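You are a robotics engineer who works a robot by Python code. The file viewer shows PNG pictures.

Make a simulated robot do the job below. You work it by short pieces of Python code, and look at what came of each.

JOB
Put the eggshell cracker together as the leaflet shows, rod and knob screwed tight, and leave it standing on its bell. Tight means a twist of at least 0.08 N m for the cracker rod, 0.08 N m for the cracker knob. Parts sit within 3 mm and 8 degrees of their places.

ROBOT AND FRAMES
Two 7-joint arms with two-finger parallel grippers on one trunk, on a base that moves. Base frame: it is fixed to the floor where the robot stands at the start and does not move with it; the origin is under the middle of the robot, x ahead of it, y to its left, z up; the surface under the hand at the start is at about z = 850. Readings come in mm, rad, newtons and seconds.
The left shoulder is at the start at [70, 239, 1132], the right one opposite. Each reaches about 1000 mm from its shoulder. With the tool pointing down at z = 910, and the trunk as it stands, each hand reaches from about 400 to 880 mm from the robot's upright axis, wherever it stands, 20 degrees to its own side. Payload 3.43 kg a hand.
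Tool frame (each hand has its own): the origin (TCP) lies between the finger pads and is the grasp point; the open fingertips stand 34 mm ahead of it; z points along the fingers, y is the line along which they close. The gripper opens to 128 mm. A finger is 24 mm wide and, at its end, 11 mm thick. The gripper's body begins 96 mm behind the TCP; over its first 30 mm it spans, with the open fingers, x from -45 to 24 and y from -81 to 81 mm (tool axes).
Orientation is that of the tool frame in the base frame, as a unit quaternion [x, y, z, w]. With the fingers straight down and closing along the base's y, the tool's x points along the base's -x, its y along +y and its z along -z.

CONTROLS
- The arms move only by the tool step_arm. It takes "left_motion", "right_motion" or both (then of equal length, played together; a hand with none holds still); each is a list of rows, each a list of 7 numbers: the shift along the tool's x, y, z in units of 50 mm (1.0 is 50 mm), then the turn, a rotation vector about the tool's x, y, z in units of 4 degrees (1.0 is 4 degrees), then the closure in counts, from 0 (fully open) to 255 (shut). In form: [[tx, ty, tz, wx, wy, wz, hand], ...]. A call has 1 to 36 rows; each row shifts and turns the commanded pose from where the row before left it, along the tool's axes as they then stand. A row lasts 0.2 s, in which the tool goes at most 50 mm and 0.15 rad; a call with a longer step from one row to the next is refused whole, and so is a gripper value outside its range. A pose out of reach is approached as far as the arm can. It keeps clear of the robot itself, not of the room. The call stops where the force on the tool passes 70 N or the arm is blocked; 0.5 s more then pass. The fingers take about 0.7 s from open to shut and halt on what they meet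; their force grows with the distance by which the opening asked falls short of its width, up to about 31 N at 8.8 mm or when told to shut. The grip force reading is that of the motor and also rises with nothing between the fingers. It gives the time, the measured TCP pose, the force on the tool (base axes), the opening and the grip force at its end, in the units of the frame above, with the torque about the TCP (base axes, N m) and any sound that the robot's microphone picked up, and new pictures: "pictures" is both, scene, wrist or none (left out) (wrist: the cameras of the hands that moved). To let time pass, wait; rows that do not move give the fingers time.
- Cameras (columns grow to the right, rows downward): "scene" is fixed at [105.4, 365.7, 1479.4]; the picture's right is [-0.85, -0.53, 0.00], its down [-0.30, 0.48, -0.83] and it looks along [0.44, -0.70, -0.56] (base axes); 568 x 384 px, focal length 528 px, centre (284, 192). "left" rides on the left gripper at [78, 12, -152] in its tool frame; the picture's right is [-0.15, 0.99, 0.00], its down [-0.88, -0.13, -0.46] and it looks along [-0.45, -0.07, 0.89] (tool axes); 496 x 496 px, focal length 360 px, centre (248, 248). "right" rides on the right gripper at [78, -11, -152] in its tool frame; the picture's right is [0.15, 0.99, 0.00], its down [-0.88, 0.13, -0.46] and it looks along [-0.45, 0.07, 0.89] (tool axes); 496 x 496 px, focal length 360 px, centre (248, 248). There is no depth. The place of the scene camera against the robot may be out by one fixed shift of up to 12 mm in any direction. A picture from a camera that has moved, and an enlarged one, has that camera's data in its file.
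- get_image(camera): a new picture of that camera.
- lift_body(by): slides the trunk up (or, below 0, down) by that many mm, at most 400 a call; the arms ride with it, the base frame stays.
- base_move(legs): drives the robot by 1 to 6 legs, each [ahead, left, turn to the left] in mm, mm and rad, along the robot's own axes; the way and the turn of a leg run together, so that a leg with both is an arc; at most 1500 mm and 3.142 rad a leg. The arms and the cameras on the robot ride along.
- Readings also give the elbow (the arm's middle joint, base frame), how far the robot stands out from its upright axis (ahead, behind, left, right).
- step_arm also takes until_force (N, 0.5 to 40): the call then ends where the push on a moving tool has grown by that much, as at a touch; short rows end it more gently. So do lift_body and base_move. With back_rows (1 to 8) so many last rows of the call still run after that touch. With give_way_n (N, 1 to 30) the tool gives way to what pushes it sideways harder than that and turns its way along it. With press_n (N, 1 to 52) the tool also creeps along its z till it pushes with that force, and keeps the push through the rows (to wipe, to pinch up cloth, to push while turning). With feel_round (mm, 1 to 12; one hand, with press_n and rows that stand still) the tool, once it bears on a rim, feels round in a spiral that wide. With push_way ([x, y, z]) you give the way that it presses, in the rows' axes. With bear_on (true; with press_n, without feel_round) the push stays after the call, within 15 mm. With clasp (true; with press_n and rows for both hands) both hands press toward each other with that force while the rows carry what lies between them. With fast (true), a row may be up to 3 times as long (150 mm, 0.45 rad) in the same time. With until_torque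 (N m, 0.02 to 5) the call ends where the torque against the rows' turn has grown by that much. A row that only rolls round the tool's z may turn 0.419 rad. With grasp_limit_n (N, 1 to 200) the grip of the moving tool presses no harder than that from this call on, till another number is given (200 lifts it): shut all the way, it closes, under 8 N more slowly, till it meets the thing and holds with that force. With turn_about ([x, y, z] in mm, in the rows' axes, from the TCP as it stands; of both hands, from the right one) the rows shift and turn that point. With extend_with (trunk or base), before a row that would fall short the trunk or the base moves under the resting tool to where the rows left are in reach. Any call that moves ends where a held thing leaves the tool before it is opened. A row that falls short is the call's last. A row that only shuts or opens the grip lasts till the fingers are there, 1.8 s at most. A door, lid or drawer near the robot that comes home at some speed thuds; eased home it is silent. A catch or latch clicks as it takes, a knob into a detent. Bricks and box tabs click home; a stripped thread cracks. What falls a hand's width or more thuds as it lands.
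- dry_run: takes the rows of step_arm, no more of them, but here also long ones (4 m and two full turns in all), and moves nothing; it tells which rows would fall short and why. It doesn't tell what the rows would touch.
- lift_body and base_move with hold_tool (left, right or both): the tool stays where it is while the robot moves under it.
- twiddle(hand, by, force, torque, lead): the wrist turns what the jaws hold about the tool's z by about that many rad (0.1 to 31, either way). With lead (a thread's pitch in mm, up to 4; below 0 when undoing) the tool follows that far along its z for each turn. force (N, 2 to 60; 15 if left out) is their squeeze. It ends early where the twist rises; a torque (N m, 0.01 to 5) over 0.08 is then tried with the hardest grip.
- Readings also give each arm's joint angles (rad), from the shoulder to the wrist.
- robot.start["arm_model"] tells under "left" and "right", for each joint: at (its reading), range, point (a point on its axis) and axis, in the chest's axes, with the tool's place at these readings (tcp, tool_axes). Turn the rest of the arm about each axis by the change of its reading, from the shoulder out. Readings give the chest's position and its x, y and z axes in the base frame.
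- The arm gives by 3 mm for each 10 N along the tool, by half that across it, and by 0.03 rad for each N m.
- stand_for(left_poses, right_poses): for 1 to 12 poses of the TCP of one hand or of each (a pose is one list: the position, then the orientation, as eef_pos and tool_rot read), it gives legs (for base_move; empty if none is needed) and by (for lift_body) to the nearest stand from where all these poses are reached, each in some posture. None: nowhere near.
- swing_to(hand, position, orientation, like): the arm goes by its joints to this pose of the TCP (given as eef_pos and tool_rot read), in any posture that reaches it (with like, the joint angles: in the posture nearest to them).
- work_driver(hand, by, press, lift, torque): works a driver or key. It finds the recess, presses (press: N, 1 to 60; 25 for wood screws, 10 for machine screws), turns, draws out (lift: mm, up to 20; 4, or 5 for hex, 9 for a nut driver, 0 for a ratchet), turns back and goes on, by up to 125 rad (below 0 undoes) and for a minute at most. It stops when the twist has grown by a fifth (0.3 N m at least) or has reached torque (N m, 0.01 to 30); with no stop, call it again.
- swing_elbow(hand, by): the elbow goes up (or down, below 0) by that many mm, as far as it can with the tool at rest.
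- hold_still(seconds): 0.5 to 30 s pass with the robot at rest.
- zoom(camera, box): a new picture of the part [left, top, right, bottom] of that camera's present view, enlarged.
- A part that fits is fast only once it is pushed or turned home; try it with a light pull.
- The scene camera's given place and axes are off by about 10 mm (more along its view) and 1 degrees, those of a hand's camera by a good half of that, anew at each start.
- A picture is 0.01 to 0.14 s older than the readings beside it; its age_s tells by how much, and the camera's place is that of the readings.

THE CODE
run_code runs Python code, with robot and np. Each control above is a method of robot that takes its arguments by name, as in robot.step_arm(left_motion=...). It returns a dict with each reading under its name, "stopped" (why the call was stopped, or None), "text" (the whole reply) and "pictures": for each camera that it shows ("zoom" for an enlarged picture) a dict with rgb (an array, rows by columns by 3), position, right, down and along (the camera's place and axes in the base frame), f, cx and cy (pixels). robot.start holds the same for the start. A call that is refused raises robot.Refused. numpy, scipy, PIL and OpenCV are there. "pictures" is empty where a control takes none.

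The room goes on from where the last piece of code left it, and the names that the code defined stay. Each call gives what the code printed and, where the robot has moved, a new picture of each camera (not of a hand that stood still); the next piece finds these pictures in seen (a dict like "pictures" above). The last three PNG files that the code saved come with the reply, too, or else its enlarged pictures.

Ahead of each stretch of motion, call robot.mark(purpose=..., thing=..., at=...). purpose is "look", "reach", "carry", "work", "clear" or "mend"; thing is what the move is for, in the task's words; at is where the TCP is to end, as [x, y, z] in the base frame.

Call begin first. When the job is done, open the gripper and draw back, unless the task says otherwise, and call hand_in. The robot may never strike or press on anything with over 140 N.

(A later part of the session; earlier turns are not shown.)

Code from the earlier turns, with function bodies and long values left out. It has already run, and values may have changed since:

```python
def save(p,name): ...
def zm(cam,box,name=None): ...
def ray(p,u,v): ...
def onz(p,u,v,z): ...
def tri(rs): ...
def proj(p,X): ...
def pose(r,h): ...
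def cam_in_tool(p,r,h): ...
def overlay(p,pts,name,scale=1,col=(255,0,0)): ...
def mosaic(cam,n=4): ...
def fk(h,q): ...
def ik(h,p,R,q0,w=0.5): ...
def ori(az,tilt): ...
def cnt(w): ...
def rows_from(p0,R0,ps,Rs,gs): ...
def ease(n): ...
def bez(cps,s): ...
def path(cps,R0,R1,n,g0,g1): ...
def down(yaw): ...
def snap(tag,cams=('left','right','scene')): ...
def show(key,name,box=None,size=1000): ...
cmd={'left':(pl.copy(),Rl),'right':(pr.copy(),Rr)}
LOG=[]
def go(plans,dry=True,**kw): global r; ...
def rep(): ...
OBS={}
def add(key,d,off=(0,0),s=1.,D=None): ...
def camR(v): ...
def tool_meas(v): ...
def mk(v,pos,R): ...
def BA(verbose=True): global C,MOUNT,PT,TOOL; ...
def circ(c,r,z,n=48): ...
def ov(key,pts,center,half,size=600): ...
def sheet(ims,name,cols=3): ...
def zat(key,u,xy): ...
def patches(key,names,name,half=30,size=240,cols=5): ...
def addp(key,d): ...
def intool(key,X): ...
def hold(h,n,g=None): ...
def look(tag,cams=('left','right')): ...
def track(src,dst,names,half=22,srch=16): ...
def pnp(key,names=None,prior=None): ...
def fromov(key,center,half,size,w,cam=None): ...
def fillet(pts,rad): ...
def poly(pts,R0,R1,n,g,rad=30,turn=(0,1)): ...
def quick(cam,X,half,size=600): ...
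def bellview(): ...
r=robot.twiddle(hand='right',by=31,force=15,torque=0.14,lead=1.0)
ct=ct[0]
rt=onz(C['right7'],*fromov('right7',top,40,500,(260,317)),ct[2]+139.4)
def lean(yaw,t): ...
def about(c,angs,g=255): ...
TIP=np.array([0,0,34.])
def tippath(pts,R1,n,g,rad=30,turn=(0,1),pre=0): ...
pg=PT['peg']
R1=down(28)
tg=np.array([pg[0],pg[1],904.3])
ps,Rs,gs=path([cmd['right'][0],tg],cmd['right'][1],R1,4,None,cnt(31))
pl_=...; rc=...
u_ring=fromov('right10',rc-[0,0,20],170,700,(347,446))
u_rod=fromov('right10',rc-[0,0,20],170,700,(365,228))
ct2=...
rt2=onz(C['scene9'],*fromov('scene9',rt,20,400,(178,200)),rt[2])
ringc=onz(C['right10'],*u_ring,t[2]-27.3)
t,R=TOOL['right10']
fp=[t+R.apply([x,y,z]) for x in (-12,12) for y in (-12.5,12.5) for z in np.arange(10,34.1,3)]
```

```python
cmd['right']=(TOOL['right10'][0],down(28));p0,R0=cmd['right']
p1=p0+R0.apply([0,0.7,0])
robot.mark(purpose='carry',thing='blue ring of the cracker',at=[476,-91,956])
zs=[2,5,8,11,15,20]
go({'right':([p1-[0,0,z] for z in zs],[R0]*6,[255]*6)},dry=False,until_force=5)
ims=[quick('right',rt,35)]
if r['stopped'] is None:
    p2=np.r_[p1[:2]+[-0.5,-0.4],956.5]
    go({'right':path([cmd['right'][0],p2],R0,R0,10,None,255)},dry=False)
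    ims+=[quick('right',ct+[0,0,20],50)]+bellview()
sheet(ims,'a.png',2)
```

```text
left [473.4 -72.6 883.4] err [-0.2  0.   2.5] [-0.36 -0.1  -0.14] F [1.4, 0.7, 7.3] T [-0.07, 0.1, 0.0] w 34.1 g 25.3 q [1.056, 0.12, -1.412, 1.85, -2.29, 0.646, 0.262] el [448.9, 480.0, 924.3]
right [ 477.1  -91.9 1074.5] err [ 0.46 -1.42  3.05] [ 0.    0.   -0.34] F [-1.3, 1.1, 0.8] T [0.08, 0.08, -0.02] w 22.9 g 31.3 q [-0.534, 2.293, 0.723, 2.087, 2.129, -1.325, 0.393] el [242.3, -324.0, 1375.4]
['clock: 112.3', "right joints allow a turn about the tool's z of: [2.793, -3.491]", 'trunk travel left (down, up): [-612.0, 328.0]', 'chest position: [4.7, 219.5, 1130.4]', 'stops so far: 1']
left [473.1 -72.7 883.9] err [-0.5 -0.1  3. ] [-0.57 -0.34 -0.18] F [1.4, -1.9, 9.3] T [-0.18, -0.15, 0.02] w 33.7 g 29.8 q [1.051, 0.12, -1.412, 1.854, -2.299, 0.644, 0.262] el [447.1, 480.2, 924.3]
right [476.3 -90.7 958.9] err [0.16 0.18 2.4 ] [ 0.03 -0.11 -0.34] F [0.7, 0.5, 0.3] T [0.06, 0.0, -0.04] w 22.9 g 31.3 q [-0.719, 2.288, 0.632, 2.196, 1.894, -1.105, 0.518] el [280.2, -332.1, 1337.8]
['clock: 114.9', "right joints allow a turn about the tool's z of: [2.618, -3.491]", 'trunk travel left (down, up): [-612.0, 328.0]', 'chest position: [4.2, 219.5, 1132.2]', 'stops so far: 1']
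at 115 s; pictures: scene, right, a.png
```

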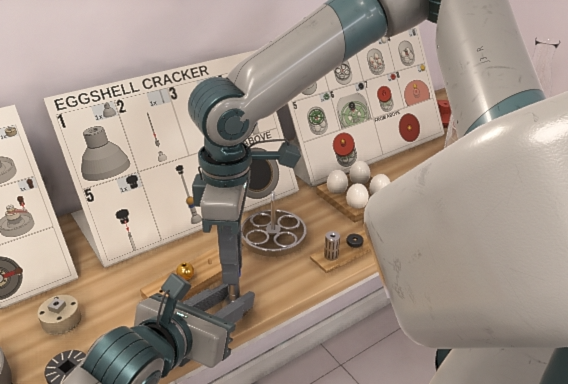

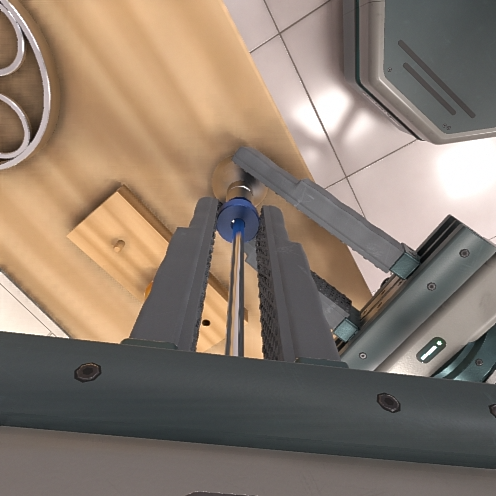

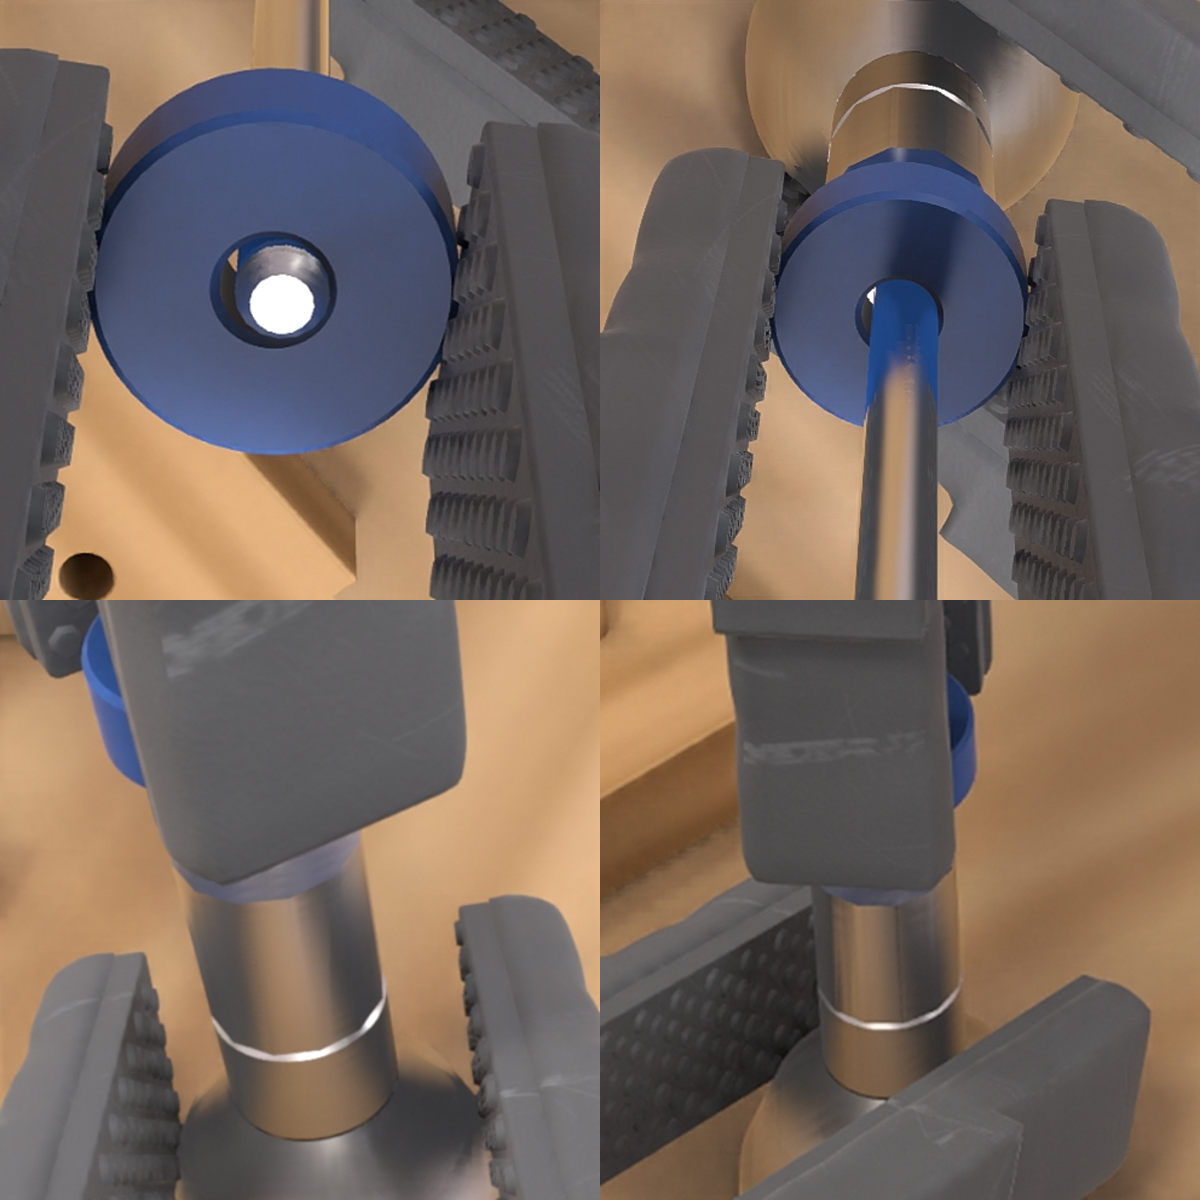

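```python
bl=PT['ball']
pl_=tippath([[510,-84,926],[bl[0],bl[1],922],[bl[0],bl[1],901]],down(48),12,cnt(39),rad=25,turn=(0.25,0.95),pre=3)
print([R.inv().apply(rt-p).round() for p,R in zip(*pl_[:2])])
robot.mark(purpose='reach',thing='gold ball of the cracker',at=pl_[0][-1].tolist())
go({'right':pl_})
look('11',('right','scene'))
patches('right11',['peg','A','B','ball','C','LF2','LF3','D'],'b.png',half=60)
sheet([ov('right11',circ(bl,15,882.3),bl-[0,0,10],170,600)]+bellview()+[ov('scene11',circ(rt2,2,rt[2],12),rt2,20,600)],'a.png',2)
print(intool('right11',bl))
```

```text
[array([  1.,   0., -92.]), array([  1.,   0., -92.]), array([  1.,   0., -92.]), array([  4.,   1., -92.]), array([  8.,   2., -91.]), array([ 15.,   4., -91.]), array([ 26.,   8., -90.]), array([ 39.,  16., -89.]), array([ 50.,  29., -90.]), array([ 60.,  45., -91.]), array([ 67.,  59., -93.]), array([ 70.,  70., -99.]), array([  68.,   73., -106.]), array([  68.,   74., -111.]), array([  68.,   74., -114.])]
left [473.1 -72.7 883.9] err [-0.5 -0.1  3. ] [-0.57 -0.34 -0.18] F [1.5, -1.6, 9.0] T [-0.22, -0.15, 0.04] w 33.7 g 30.6 q [1.052, 0.12, -1.41, 1.855, -2.3, 0.646, 0.262] el [448.9, 476.1, 922.9]
right [575.9 -92.1 935.6] err [ 0.47 -1.53  0.6 ] [-0.14  0.31 -0.1 ] F [0.3, 0.8, 0.6] T [-0.02, 0.01, 0.01] w 38.8 g 0.1 q [-0.925, 2.388, 0.737, 1.874, 1.937, -1.126, -0.003] el [340.6, -297.3, 1311.9]
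['clock: 118.6', "right joints allow a turn about the tool's z of: [3.142, -2.967]", 'trunk travel left (down, up): [-612.0, 328.0]', 'chest position: [5.7, 220.0, 1131.4]', 'stops so far: 1']
right [  77.53   -9.76 -152.8 ]
[-0.55  0.45 40.07]
at 119 s; pictures: scene, right, b.png, a.png
```

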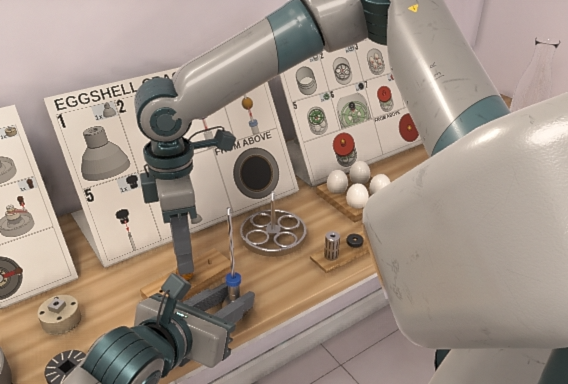

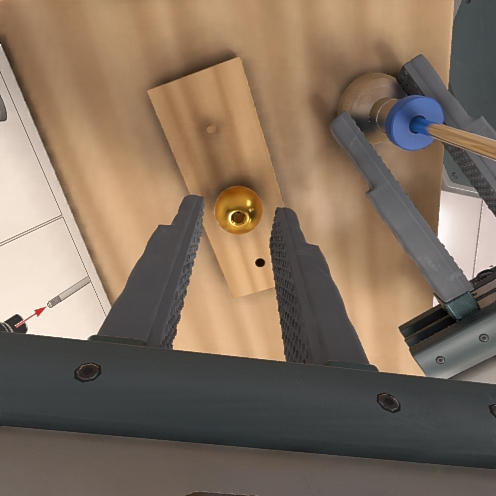

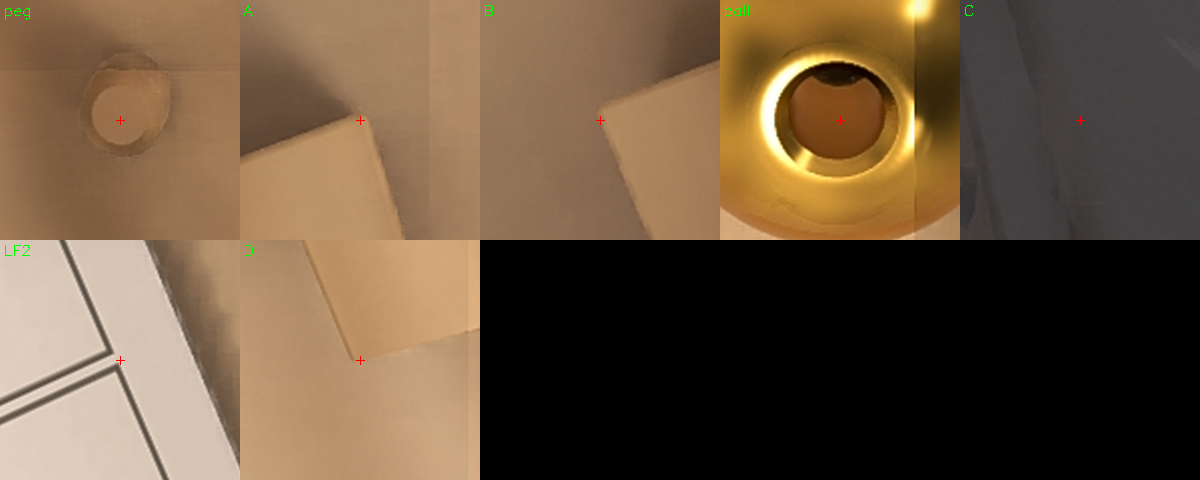

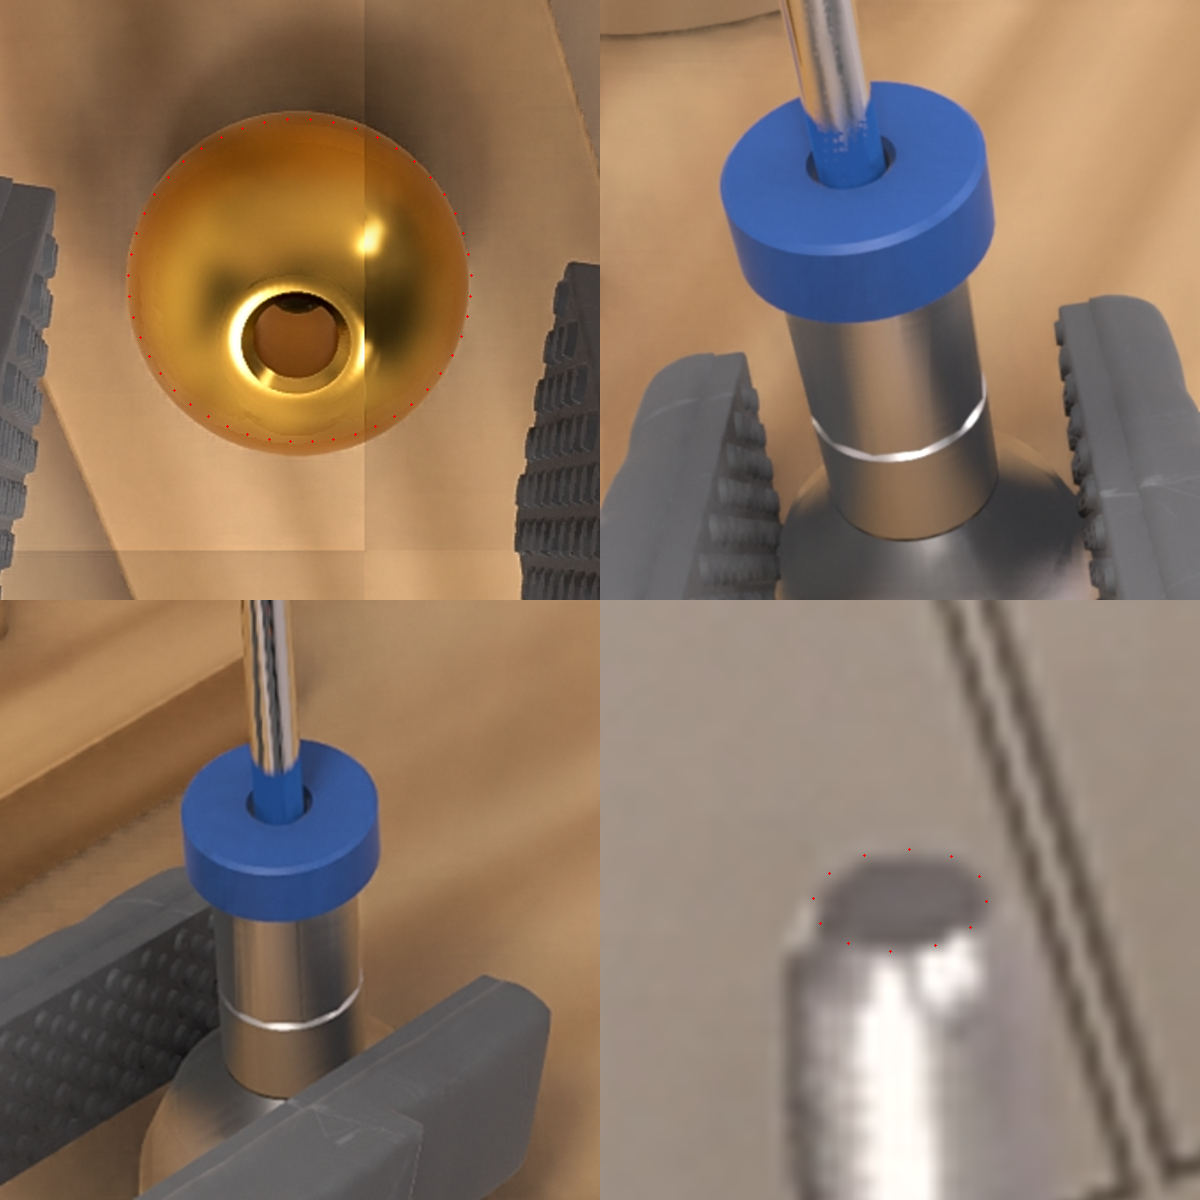

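```python
addp('right11',dict(peg=(120,115),A=(363,113),B=(599,112),ball=(837,120),LF2=(114,360),D=(355,362)));pnp('right11')
cmd['right']=TOOL['right11'];R1=down(48)
tg=np.array([bl[0],bl[1],908.5])
ps,Rs,gs=path([cmd['right'][0],tg],cmd['right'][1],R1,5,None,cnt(39))
robot.mark(purpose='reach',thing='gold ball of the cracker',at=tg.tolist())
go({'right':(ps+[tg]*4,Rs+[R1]*4,gs+[cnt(39)]+[255]*3)},dry=False)
if 25<r['right_gripper_width']<32:
    look('12',('right',));track('right11','right12',['A','B','LF2','D']);pnp('right12');print(intool('right12',bl))
    pl_=tippath([[bl[0],bl[1],950],[540,-91,1078],[rt2[0],rt2[1],1076],[rt2[0]-0.5,rt2[1],1065]],R1,16,255,rad=35)
    robot.mark(purpose='carry',thing='gold ball of the cracker',at=pl_[0][-1].tolist())
    go({'right':pl_})
    look('13',('right','scene'))
    patches('right13',['peg','A','B','C','LF2','LF3','LF1'],'b.png')
    t,R=TOOL['right13'];bt=intool('right12',bl);rc=t+R.apply(bt)
    sheet([ov('right13',circ(rc,15,rc[2]-13.7)+circ(rc,4.5,rc[2],20),rc-[0,0,30],190,700),ov('scene13',circ(rt2,2,rt[2],12),rt2,90,700)],'a.png',2)
```

```text
right11 [575.76 -90.89 935.17] [ 0.16  0.33 -0.7  -0.12  0.3   1.7 ] res 1.2190634774304954
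left [472.9 -73.5 884.3] err [-0.7 -0.9  3.4] [-0.64 -0.27 -0.23] F [1.2, 0.3, 9.4] T [-0.15, -0.13, 0.02] w 33.7 g 29.8 q [1.052, 0.12, -1.41, 1.855, -2.299, 0.646, 0.262] el [448.9, 476.1, 922.9]
right [574.2 -92.8 909.3] err [-1.23 -2.23  0.8 ] [ 0.3  -0.12 -0.1 ] F [-0.1, -0.4, 0.2] T [0.03, 0.0, 0.01] w 28.7 g 31.0 q [-0.963, 2.388, 0.717, 1.887, 1.895, -1.072, 0.017] el [349.5, -298.4, 1299.2]
['clock: 121.5', "right joints allow a turn about the tool's z of: [3.142, -2.967]", 'trunk travel left (down, up): [-612.0, 328.0]', 'chest position: [5.7, 220.0, 1131.4]', 'stops so far: 1']
right [  77.5   -10.73 -151.13]
A 0.99 [  4.44 -14.44]; B 0.99 [  2.31 -15.19]; LF2 0.94 [-0.31 -8.44]; D 0.97 [-1.44 -6.44]; 
right12 [575.16 -91.26 908.58] [ 1.08  1.05 -0.07 -0.08  0.02  1.94] res 1.915012988458121
[-0.63  0.22 12.78]
left [472.9 -73.5 884.3] err [-0.7 -0.9  3.4] [-0.64 -0.27 -0.23] F [1.7, -0.6, 9.0] T [-0.18, -0.15, 0.0] w 33.7 g 29.9 q [1.052, 0.122, -1.41, 1.854, -2.297, 0.646, 0.262] el [450.5, 478.0, 921.3]
right [ 474.1  -91.4 1100.4] err [-1.34 -0.53  1.4 ] [ 0.26 -0.01  0.01] F [-0.5, -0.5, -1.0] T [0.01, -0.01, -0.02] w 28.7 g 31.0 q [-0.541, 2.265, 0.812, 2.059, 2.15, -1.415, 0.049] el [234.2, -334.3, 1370.3]
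['clock: 125.1', "right joints allow a turn about the tool's z of: [3.142, -3.142]", 'trunk travel left (down, up): [-612.0, 328.0]', 'chest position: [4.2, 220.0, 1131.2]', 'stops so far: 1']
right [  77.26  -11.06 -151.7 ]
at 125 s; pictures: scene, right, b.png, a.png
```

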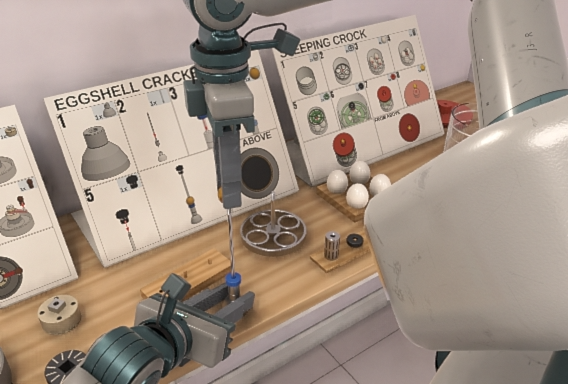

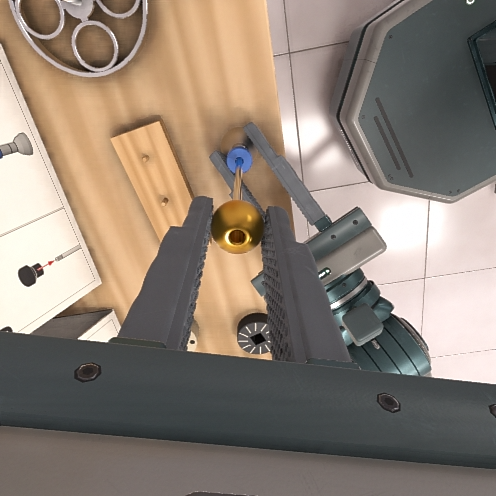

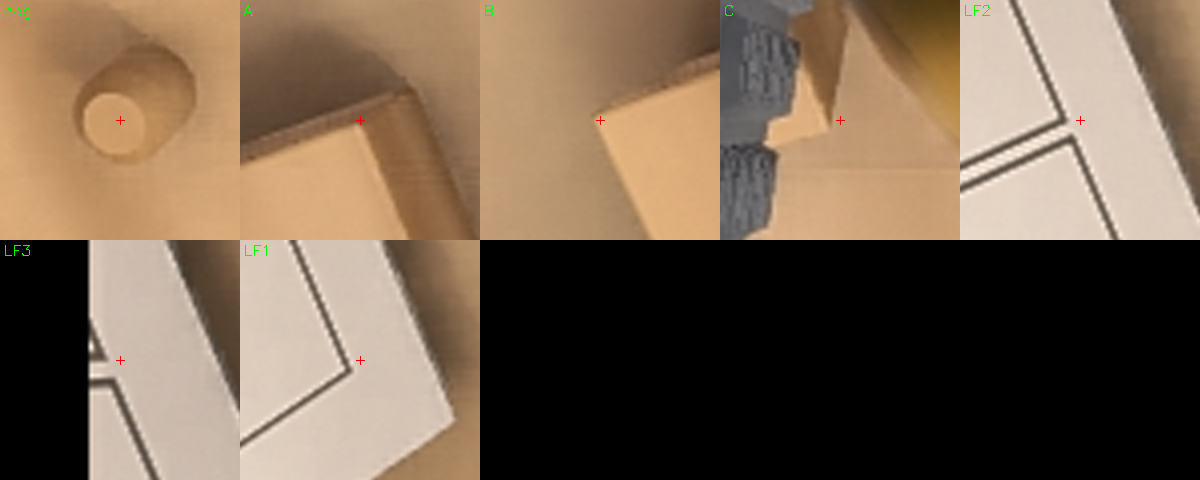

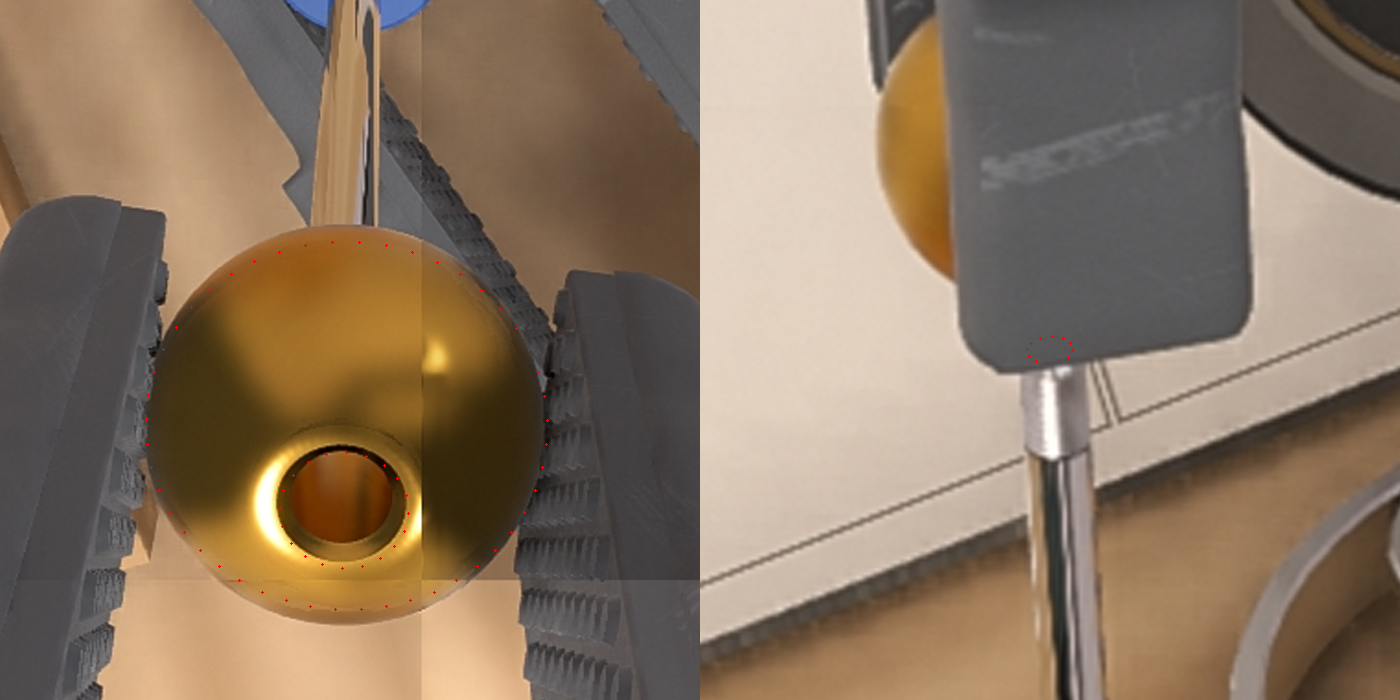

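```python
u_c=fromov('right13',rc-[0,0,30],190,700,(346,424));u_rod=fromov('right13',rc-[0,0,30],190,700,(344.5,220))
addp('right13',dict(peg=(114,122),A=(358,124),B=(594,119),C=(831,130),LF2=(1069,129),LF3=(109,369),LF1=(350,371)));pnp('right13')
t,R=TOOL['right13'];bc=onz(C['right13'],*u_c,t[2]-bt[2]-13.7);print('ball centre',bc,intool('right13',bc),'bottom',intool('right13',bc-[0,0,13.7]))
print('rod top',intool('right13',rt2))
print('rod line',intool('right13',onz(C['right13'],*u_rod,zat('right13',u_rod,rt2)[0][2])))
c=C['scene13'];d=(bc-c['position']);d/=np.linalg.norm(d);e1=np.cross(d,[0,0,1]);e1/=np.linalg.norm(e1);e2=np.cross(d,e1)
sheet([ov('scene13',[bc+15*(e1*np.cos(a)+e2*np.sin(a)) for a in np.linspace(0,6.28,70)]+circ(rt2,3,rt2[2]-9,16),rt2+[0,0,12],70,700)],'a.png',1)
```

```text
right13 [ 474.45  -90.92 1099.75] [-0.1   0.05 -0.37 -0.39  1.57  0.23] res 1.357992333613538
ball centre [ 474.38  -90.85 1073.27] [ 0.07  0.02 26.48] bottom [ 0.12 -0.02 40.18]
rod top [-0.88 -1.23 51.13]
rod line [-0.75 -0.78 74.87]
at 125 s; pictures: a.png
```

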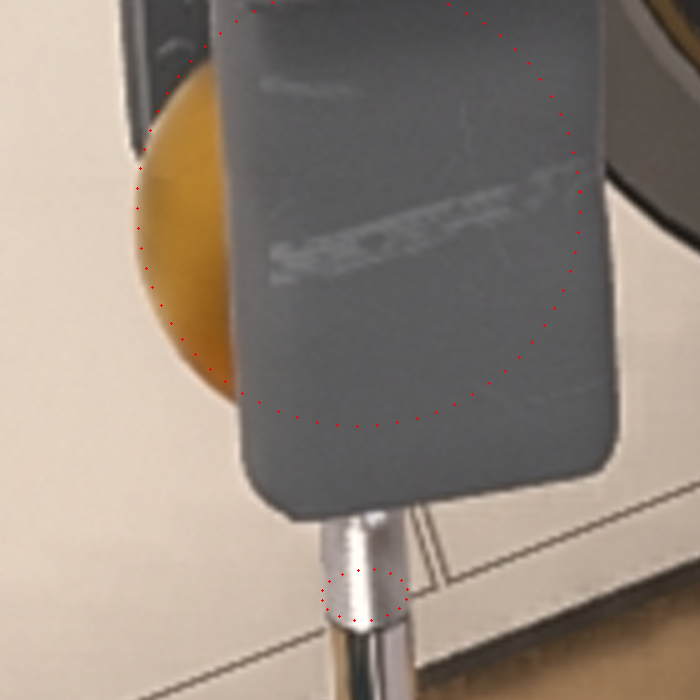

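```python
cmd['right']=(TOOL['right13'][0],down(48));p0,R0=cmd['right']
p1=p0+R0.apply([-1.1,-0.85,0])
robot.mark(purpose='carry',thing='gold ball of the cracker',at=[476,-91,958])
zs=[3,7,10.5,14,18,23]
go({'right':([p1-[0,0,z] for z in zs],[R0]*6,[255]*6)},dry=False,until_force=5)
ims=[quick('right',rt+[0,0,10],35)]
if r['stopped'] is None:
    p2=np.r_[p1[:2]+[-0.4,-0.2],957.5]
    go({'right':path([cmd['right'][0],p2],R0,R0,11,None,255)},dry=False)
    ims+=[quick('right',ct+[0,0,20],50),quick('left',ct+[0,0,5],75),quick('scene',ct+[0,0,5],28)]
sheet(ims,'a.png',2)
```

```text
left [472.9 -73.5 884.3] err [-0.7 -0.9  3.4] [-0.57 -0.34 -0.18] F [1.4, -1.0, 8.9] T [-0.17, -0.13, -0.03] w 33.7 g 30.0 q [1.052, 0.122, -1.41, 1.854, -2.297, 0.646, 0.262] el [450.5, 478.0, 921.3]
right [ 475.8  -92.3 1076.9] err [-0.02 -1.63  0.15] [ 0.26 -0.01 -0.2 ] F [-0.3, 0.2, -1.1] T [-0.02, 0.01, -0.02] w 28.7 g 31.2 q [-0.571, 2.262, 0.791, 2.086, 2.114, -1.372, 0.063] el [243.8, -337.0, 1364.3]
['clock: 126.8', "right joints allow a turn about the tool's z of: [3.142, -3.142]", 'trunk travel left (down, up): [-612.0, 328.0]', 'chest position: [4.1, 220.0, 1131.3]', 'stops so far: 1']
left [472.9 -73.5 884.3] err [-0.7 -0.9  3.4] [-0.57 -0.34 -0.18] F [1.8, -1.8, 8.5] T [-0.2, -0.12, -0.04] w 33.7 g 29.8 q [1.052, 0.122, -1.41, 1.854, -2.297, 0.646, 0.262] el [450.5, 478.0, 921.3]
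right [475.9 -92.7 958.2] err [ 0.48 -1.83  0.7 ] [ 0.3  -0.12  0.01] F [0.0, -0.3, 2.8] T [-0.02, -0.01, -0.03] w 28.7 g 30.6 q [-0.749, 2.251, 0.691, 2.199, 1.878, -1.152, 0.178] el [278.3, -340.7, 1324.6]
['clock: 129.3', "right joints allow a turn about the tool's z of: [2.967, -3.142]", 'trunk travel left (down, up): [-612.0, 328.0]', 'chest position: [4.1, 220.1, 1131.2]', 'stops so far: 1']
at 129 s; pictures: scene, right, a.png
```

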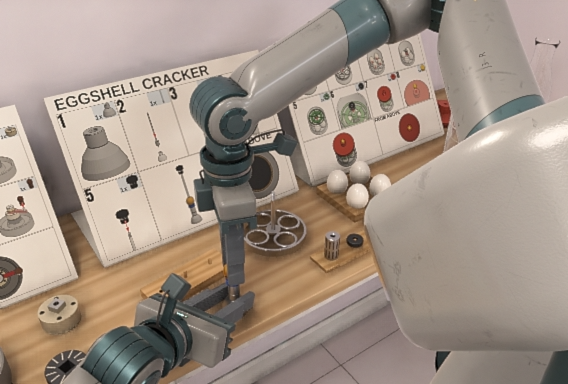

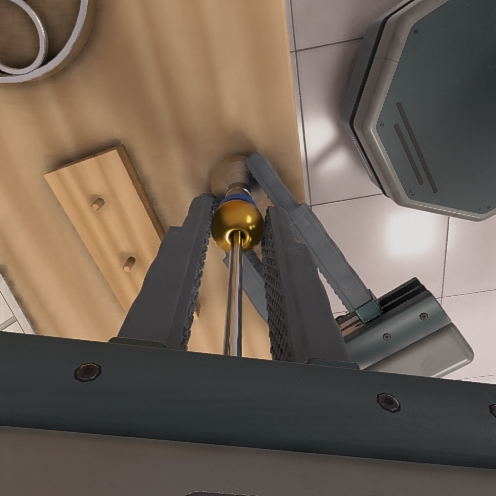

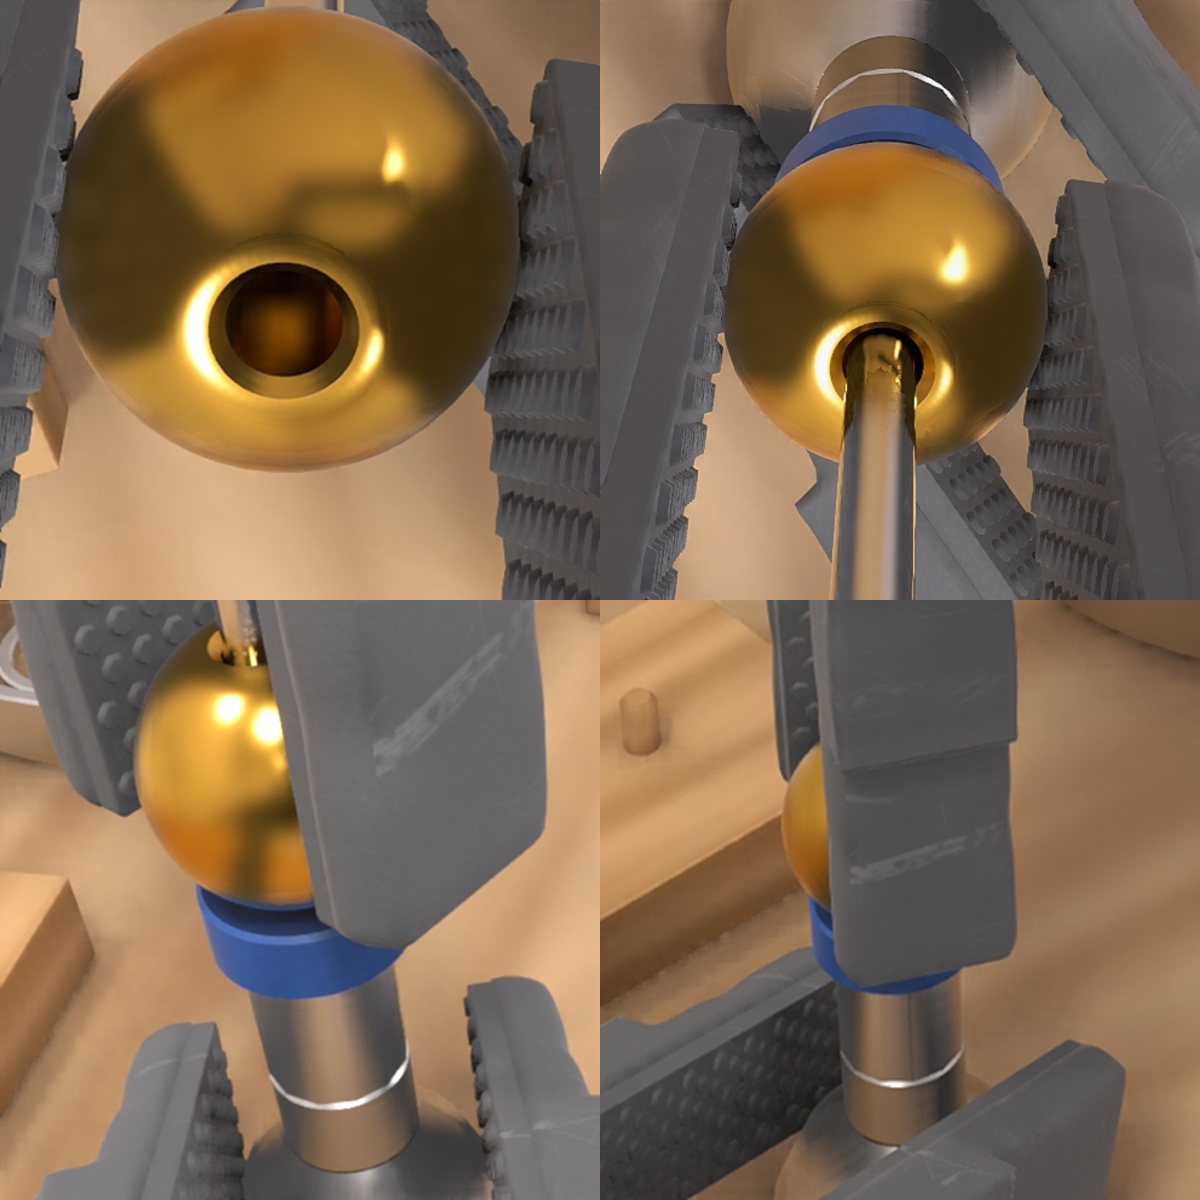

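```python
kb=onz(C['scene0'],(380+275/568*95)*4,(177.5+(226-192)/568*95)*4,851);print(kb)
pb=onz(C['scene0'],473*4,158*4,851);print(pb,zat('scene0',(484*4,120*4),pb))
sheet([ov('scene0',circ(pb,58,851)+circ(pb,58,945)+circ(kb,9,851,16),pb+[30,20,40],280,800)],'a.png',1)
pl_=tippath([[447,-123,945],[400,-270,975],[kb[0],kb[1]+25,945],[kb[0],kb[1],900]],down(0),22,cnt(42),rad=60,turn=(0.15,0.95),pre=2)
print([R.inv().apply(rt-p).round() for p,R in zip(*pl_[:2])][:12])
print(robot.dry_run(right_motion=rows_from(*cmd['right'],*pl_))['text'])
```

```text
[ 333.48 -605.87  851.  ]
[ 274.54 -769.56  851.  ] (array([ 272.9 , -769.79,  950.74]), [1.6562510218262803, 1.6562510218262319])
[array([  0.,  -0., -91.]), array([  0.,  -0., -91.]), array([ -6.,  -0., -88.]), array([-13.,  -0., -84.]), array([-23.,   0., -79.]), array([-37.,   2., -74.]), array([-56.,   8., -68.]), array([-79.,  17., -62.]), array([-105.,   36.,  -56.]), array([-133.,   62.,  -49.]), array([-160.,   96.,  -44.]), array([-183.,  138.,  -44.])]
every row is in reach
at 129 s; pictures: scene, a.png
```

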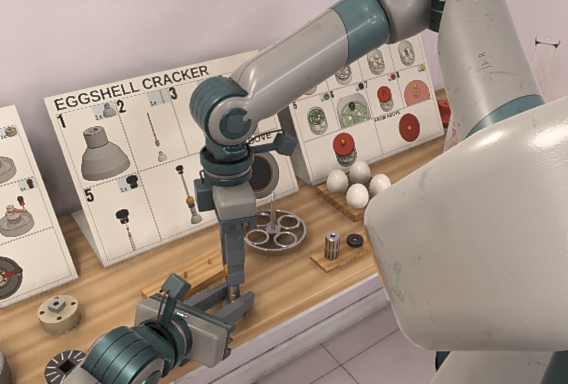

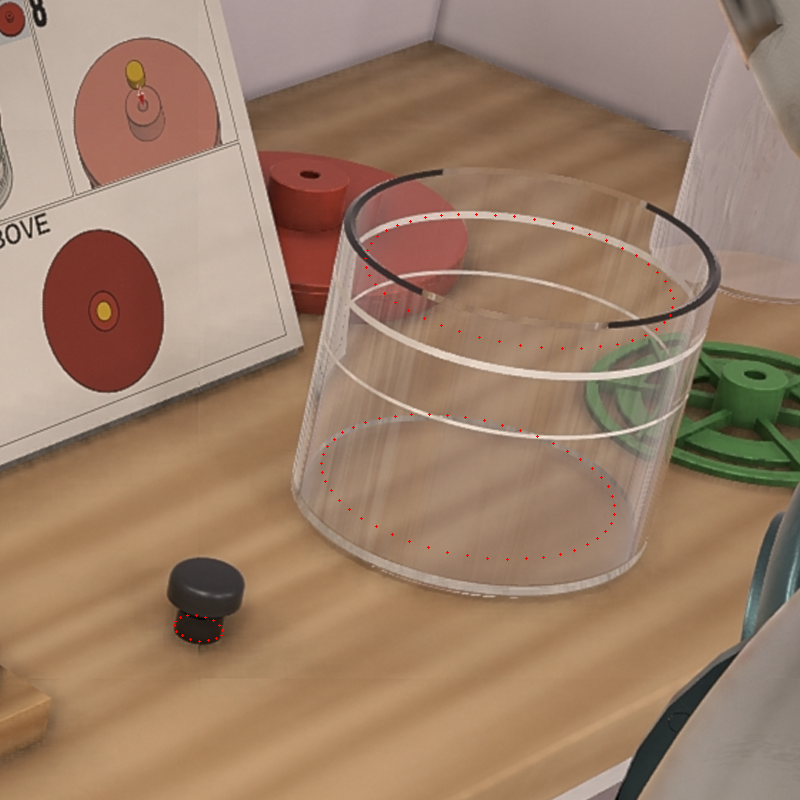

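```python
robot.mark(purpose='reach',thing='cracker knob',at=pl_[0][-1].tolist())
go({'right':pl_},dry=False)
look('14',('right','scene'))
kp=circ(kb,9,851,24)+circ(kb,14,874,36)+circ(kb,14,864,36)
sheet([ov('right14',kp,kb+[0,0,15],150,700),ov('scene14',circ(rt2,2,rt[2],12),rt2,20,700),ov('scene14',[],rt2-[0,0,95],260,700),ov('scene0',kp,kb+[0,0,10],50,700)],'a.png',2)
```

```text
left [472.8 -73.3 884.4] err [-0.8 -0.7  3.5] [-0.57 -0.34 -0.18] F [1.2, -1.3, 9.2] T [-0.18, -0.09, 0.01] w 33.7 g 30.0 q [1.054, 0.124, -1.41, 1.854, -2.292, 0.642, 0.258] el [449.8, 479.8, 923.8]
right [ 332.9 -606.6  933.8] err [-0.58 -0.73 -0.2 ] [ 0.46 -0.23  0.  ] F [-0.8, 0.9, -0.1] T [-0.01, 0.01, 0.01] w 41.8 g 0.0 q [-0.651, 1.384, 1.014, 1.333, 1.339, -1.869, -0.421] el [49.1, -439.7, 1078.6]
['clock: 135.0', "right joints allow a turn about the tool's z of: [3.491, -2.443]", 'trunk travel left (down, up): [-612.0, 328.0]', 'chest position: [2.7, 218.5, 1130.3]', 'stops so far: 1']
right [  79.5   -12.09 -151.12]
at 135 s; pictures: scene, right, a.png
```

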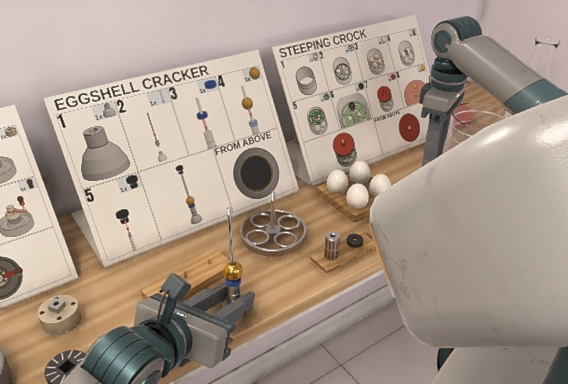

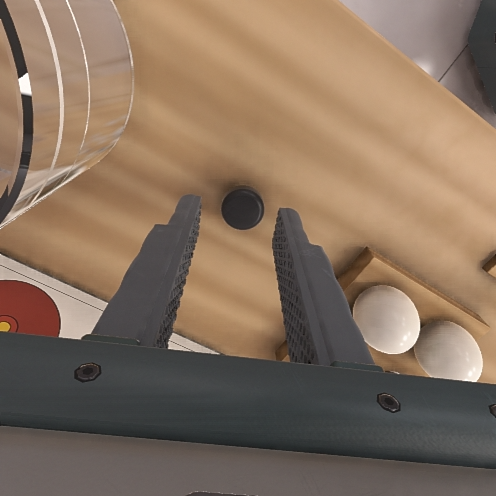

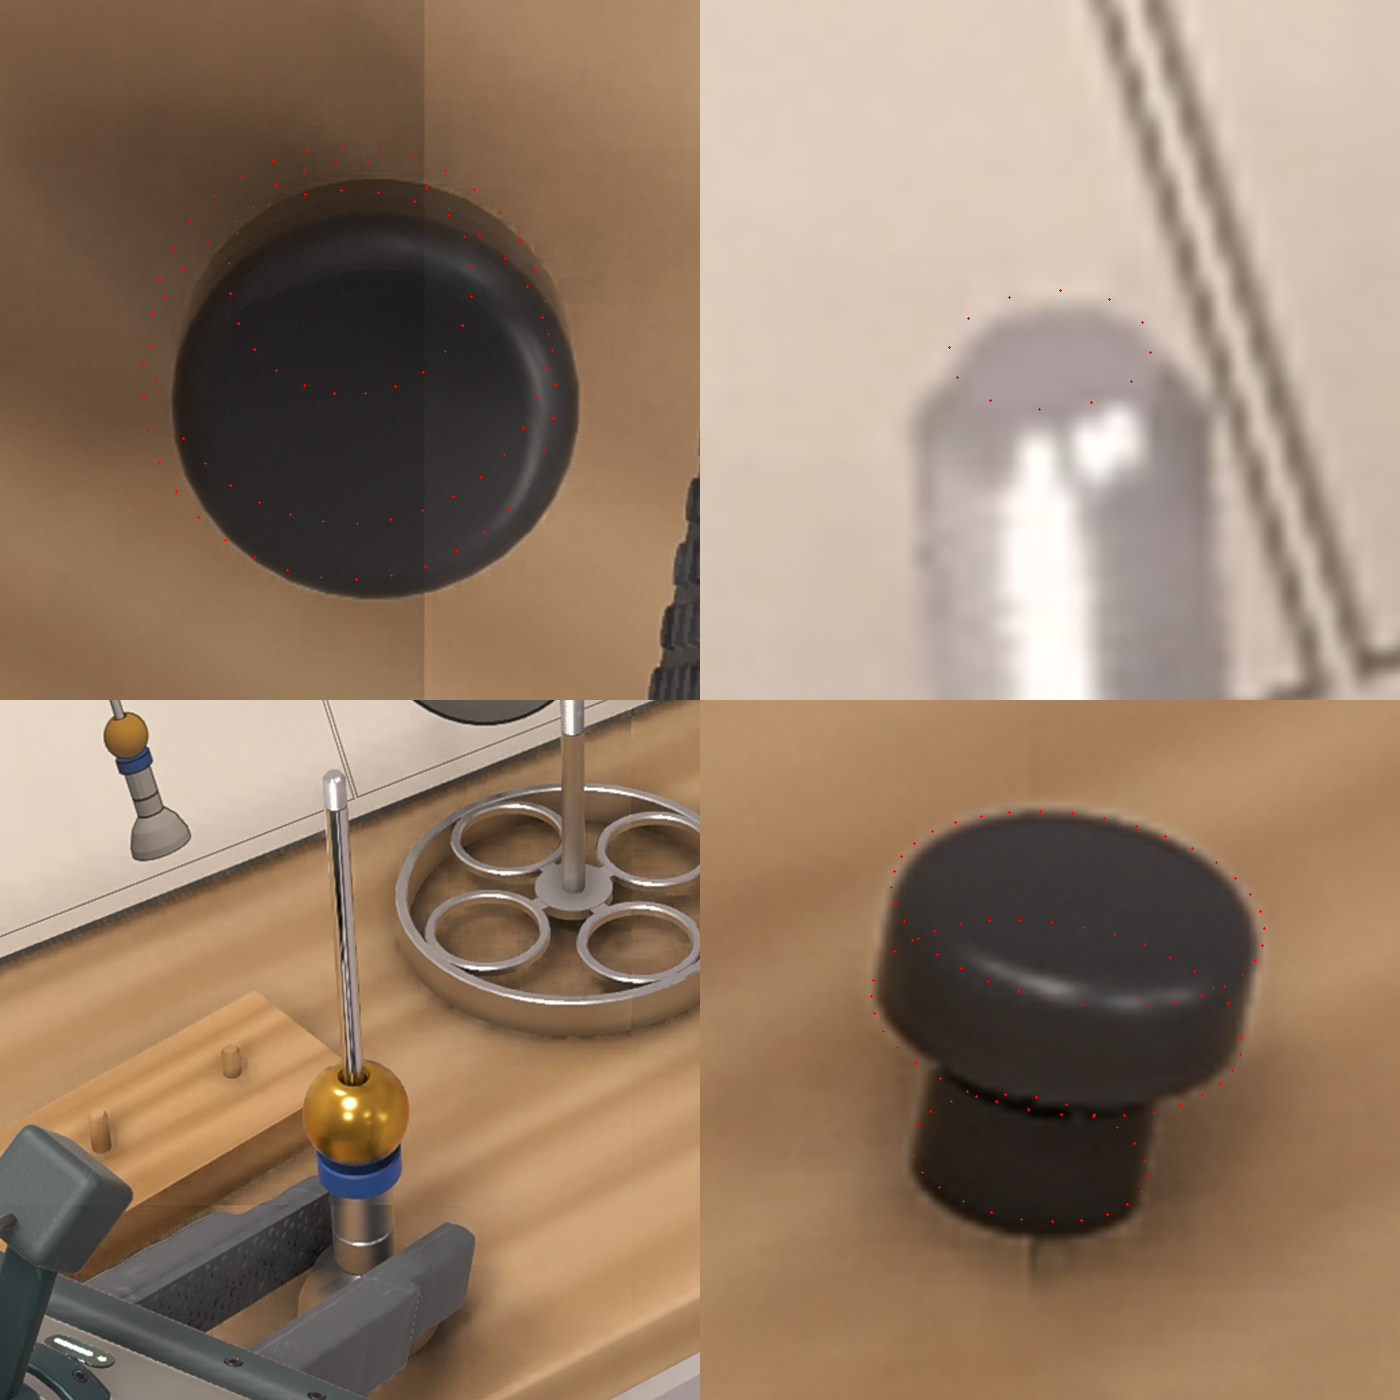

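```python
kc=onz(C['right14'],*fromov('right14',kb+[0,0,15],150,700,(377,389)),870);print(kc,intool('right14',kc),np.degrees((TOOL['right14'][1]*down(0).inv()).as_rotvec()))
cmd['right']=TOOL['right14'];R1=down(0)
tg=np.array([kc[0],kc[1],894.])
ps,Rs,gs=path([cmd['right'][0],tg+[0,0,25],tg],cmd['right'][1],R1,6,None,cnt(38))
robot.mark(purpose='reach',thing='cracker knob',at=tg.tolist())
go({'right':(ps,Rs,gs)})
look('15',('right',))
sheet([ov('right15',circ(kc,14,873.5,36)+circ(kc,14,866.5,36),kc,150,700)],'a.png',1);print(intool('right15',kc))
```

```text
[ 334.58 -603.82  870.  ] [-1.99  3.09 63.19] [ 0.37 -0.25 -0.02]
left [472.8 -73.3 884.4] err [-0.8 -0.7  3.5] [-0.57 -0.34 -0.18] F [0.4, -0.3, 8.0] T [-0.17, -0.12, -0.01] w 33.7 g 29.5 q [1.052, 0.126, -1.412, 1.854, -2.293, 0.641, 0.258] el [449.3, 479.3, 923.0]
right [ 333.5 -603.7  892.9] err [-1.08  0.12 -1.1 ] [-0.34  0.11 -0.11] F [0.2, 0.4, 0.3] T [0.0, -0.03, 0.01] w 37.9 g 0.0 q [-0.702, 1.36, 0.956, 1.363, 1.353, -1.768, -0.394] el [39.4, -442.1, 1072.4]
['clock: 136.5', "right joints allow a turn about the tool's z of: [3.316, -2.618]", 'trunk travel left (down, up): [-612.0, 328.0]', 'chest position: [3.7, 218.9, 1131.3]', 'stops so far: 1']
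right [  78.39  -10.38 -153.88]
[-1.09 -0.53 23.71]
at 136 s; pictures: scene, right, a.png
```

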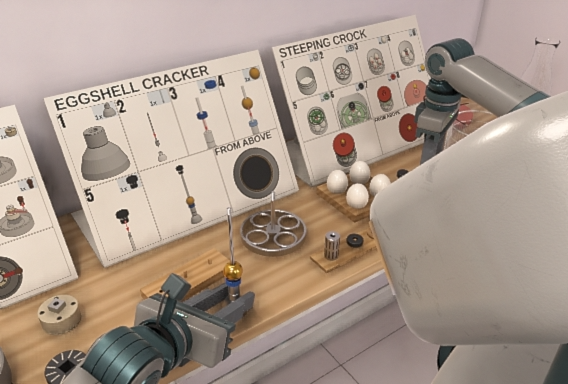

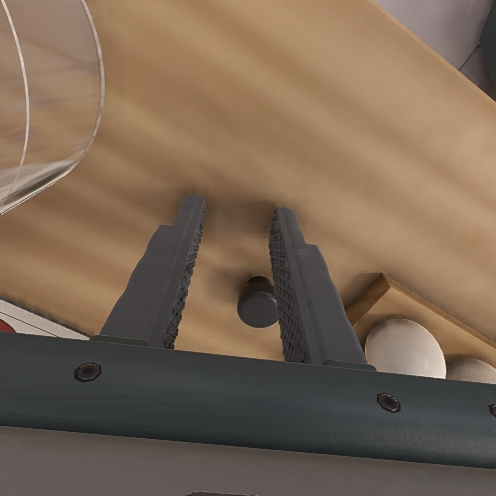

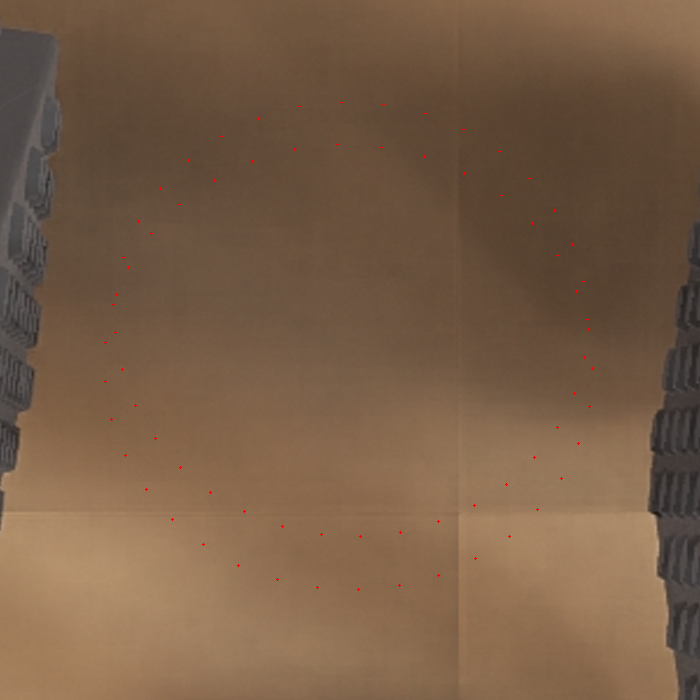

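```python
k2=onz(C['right15'],259*4,305*4,870);print(k2,k2-kc)
look('15',('scene',))
kp=circ(k2,9,851,24)+circ(k2,14,873.5,36)+circ(k2,14,866.5,36)
sheet([ov('right15',kp,k2,150,700),ov('scene15',kp,k2,70,700)],'a.png',2)
show('right15','b.png',[0,400,1984,1600],1400)
print('tray corner',onz(C['right14'],372*4,256*4,863),onz(C['right14'],284*4,361*4,863),'egg',onz(C['right14'],386*4,319*4,885))
print(LOG[-1][1]['text'])
```

```text
[ 381.41 -583.74  870.  ] [46.83 20.08  0.  ]
tray corner [ 360.34 -506.77  863.  ] [ 467.58 -549.88  863.  ] egg [ 397.67 -492.02  885.  ]
clock: 136.5
left_eef_pos: [472.8, -73.3, 884.4]
left_tool_rot: [0.616, -0.566, 0.403, 0.37]
left_wrist_force: [0.4, -0.3, 8.0]
left_ft_torque: [-0.17, -0.12, -0.01]
left_gripper_width: 33.7
left_grasp_force: 29.5
left_joint angles: [1.052, 0.126, -1.412, 1.854, -2.293, 0.641, 0.258]
left_elbow: [449.3, 479.3, 923.0]
right_eef_pos: [333.5, -603.7, 892.9]
right_tool_rot: [0.001, 1.0, -0.003, -0.001]
right_wrist_force: [0.2, 0.4, 0.3]
right_ft_torque: [0.0, -0.03, 0.01]
right_gripper_width: 37.9
right_grasp_force: 0.0
right_joint angles: [-0.702, 1.36, 0.956, 1.363, 1.353, -1.768, -0.394]
right_elbow: [39.4, -442.1, 1072.4]
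right joints allow a turn about the tool's z of: [3.316, -2.618]
trunk travel left (down, up): [-612.0, 328.0]
robot x, y, heading: [-0.9, 220.8, -0.012]
stands out: [536.0, 299.0, 325.0, 887.0]
chest position: [3.7, 218.9, 1131.3]
chest axes: [[1.0, -0.0087, -0.0022], [0.0087, 1.0, 0.0025], [0.0022, -0.0026, 1.0]]
stops so far: 1
at 136 s; pictures: a.png, b.png
```

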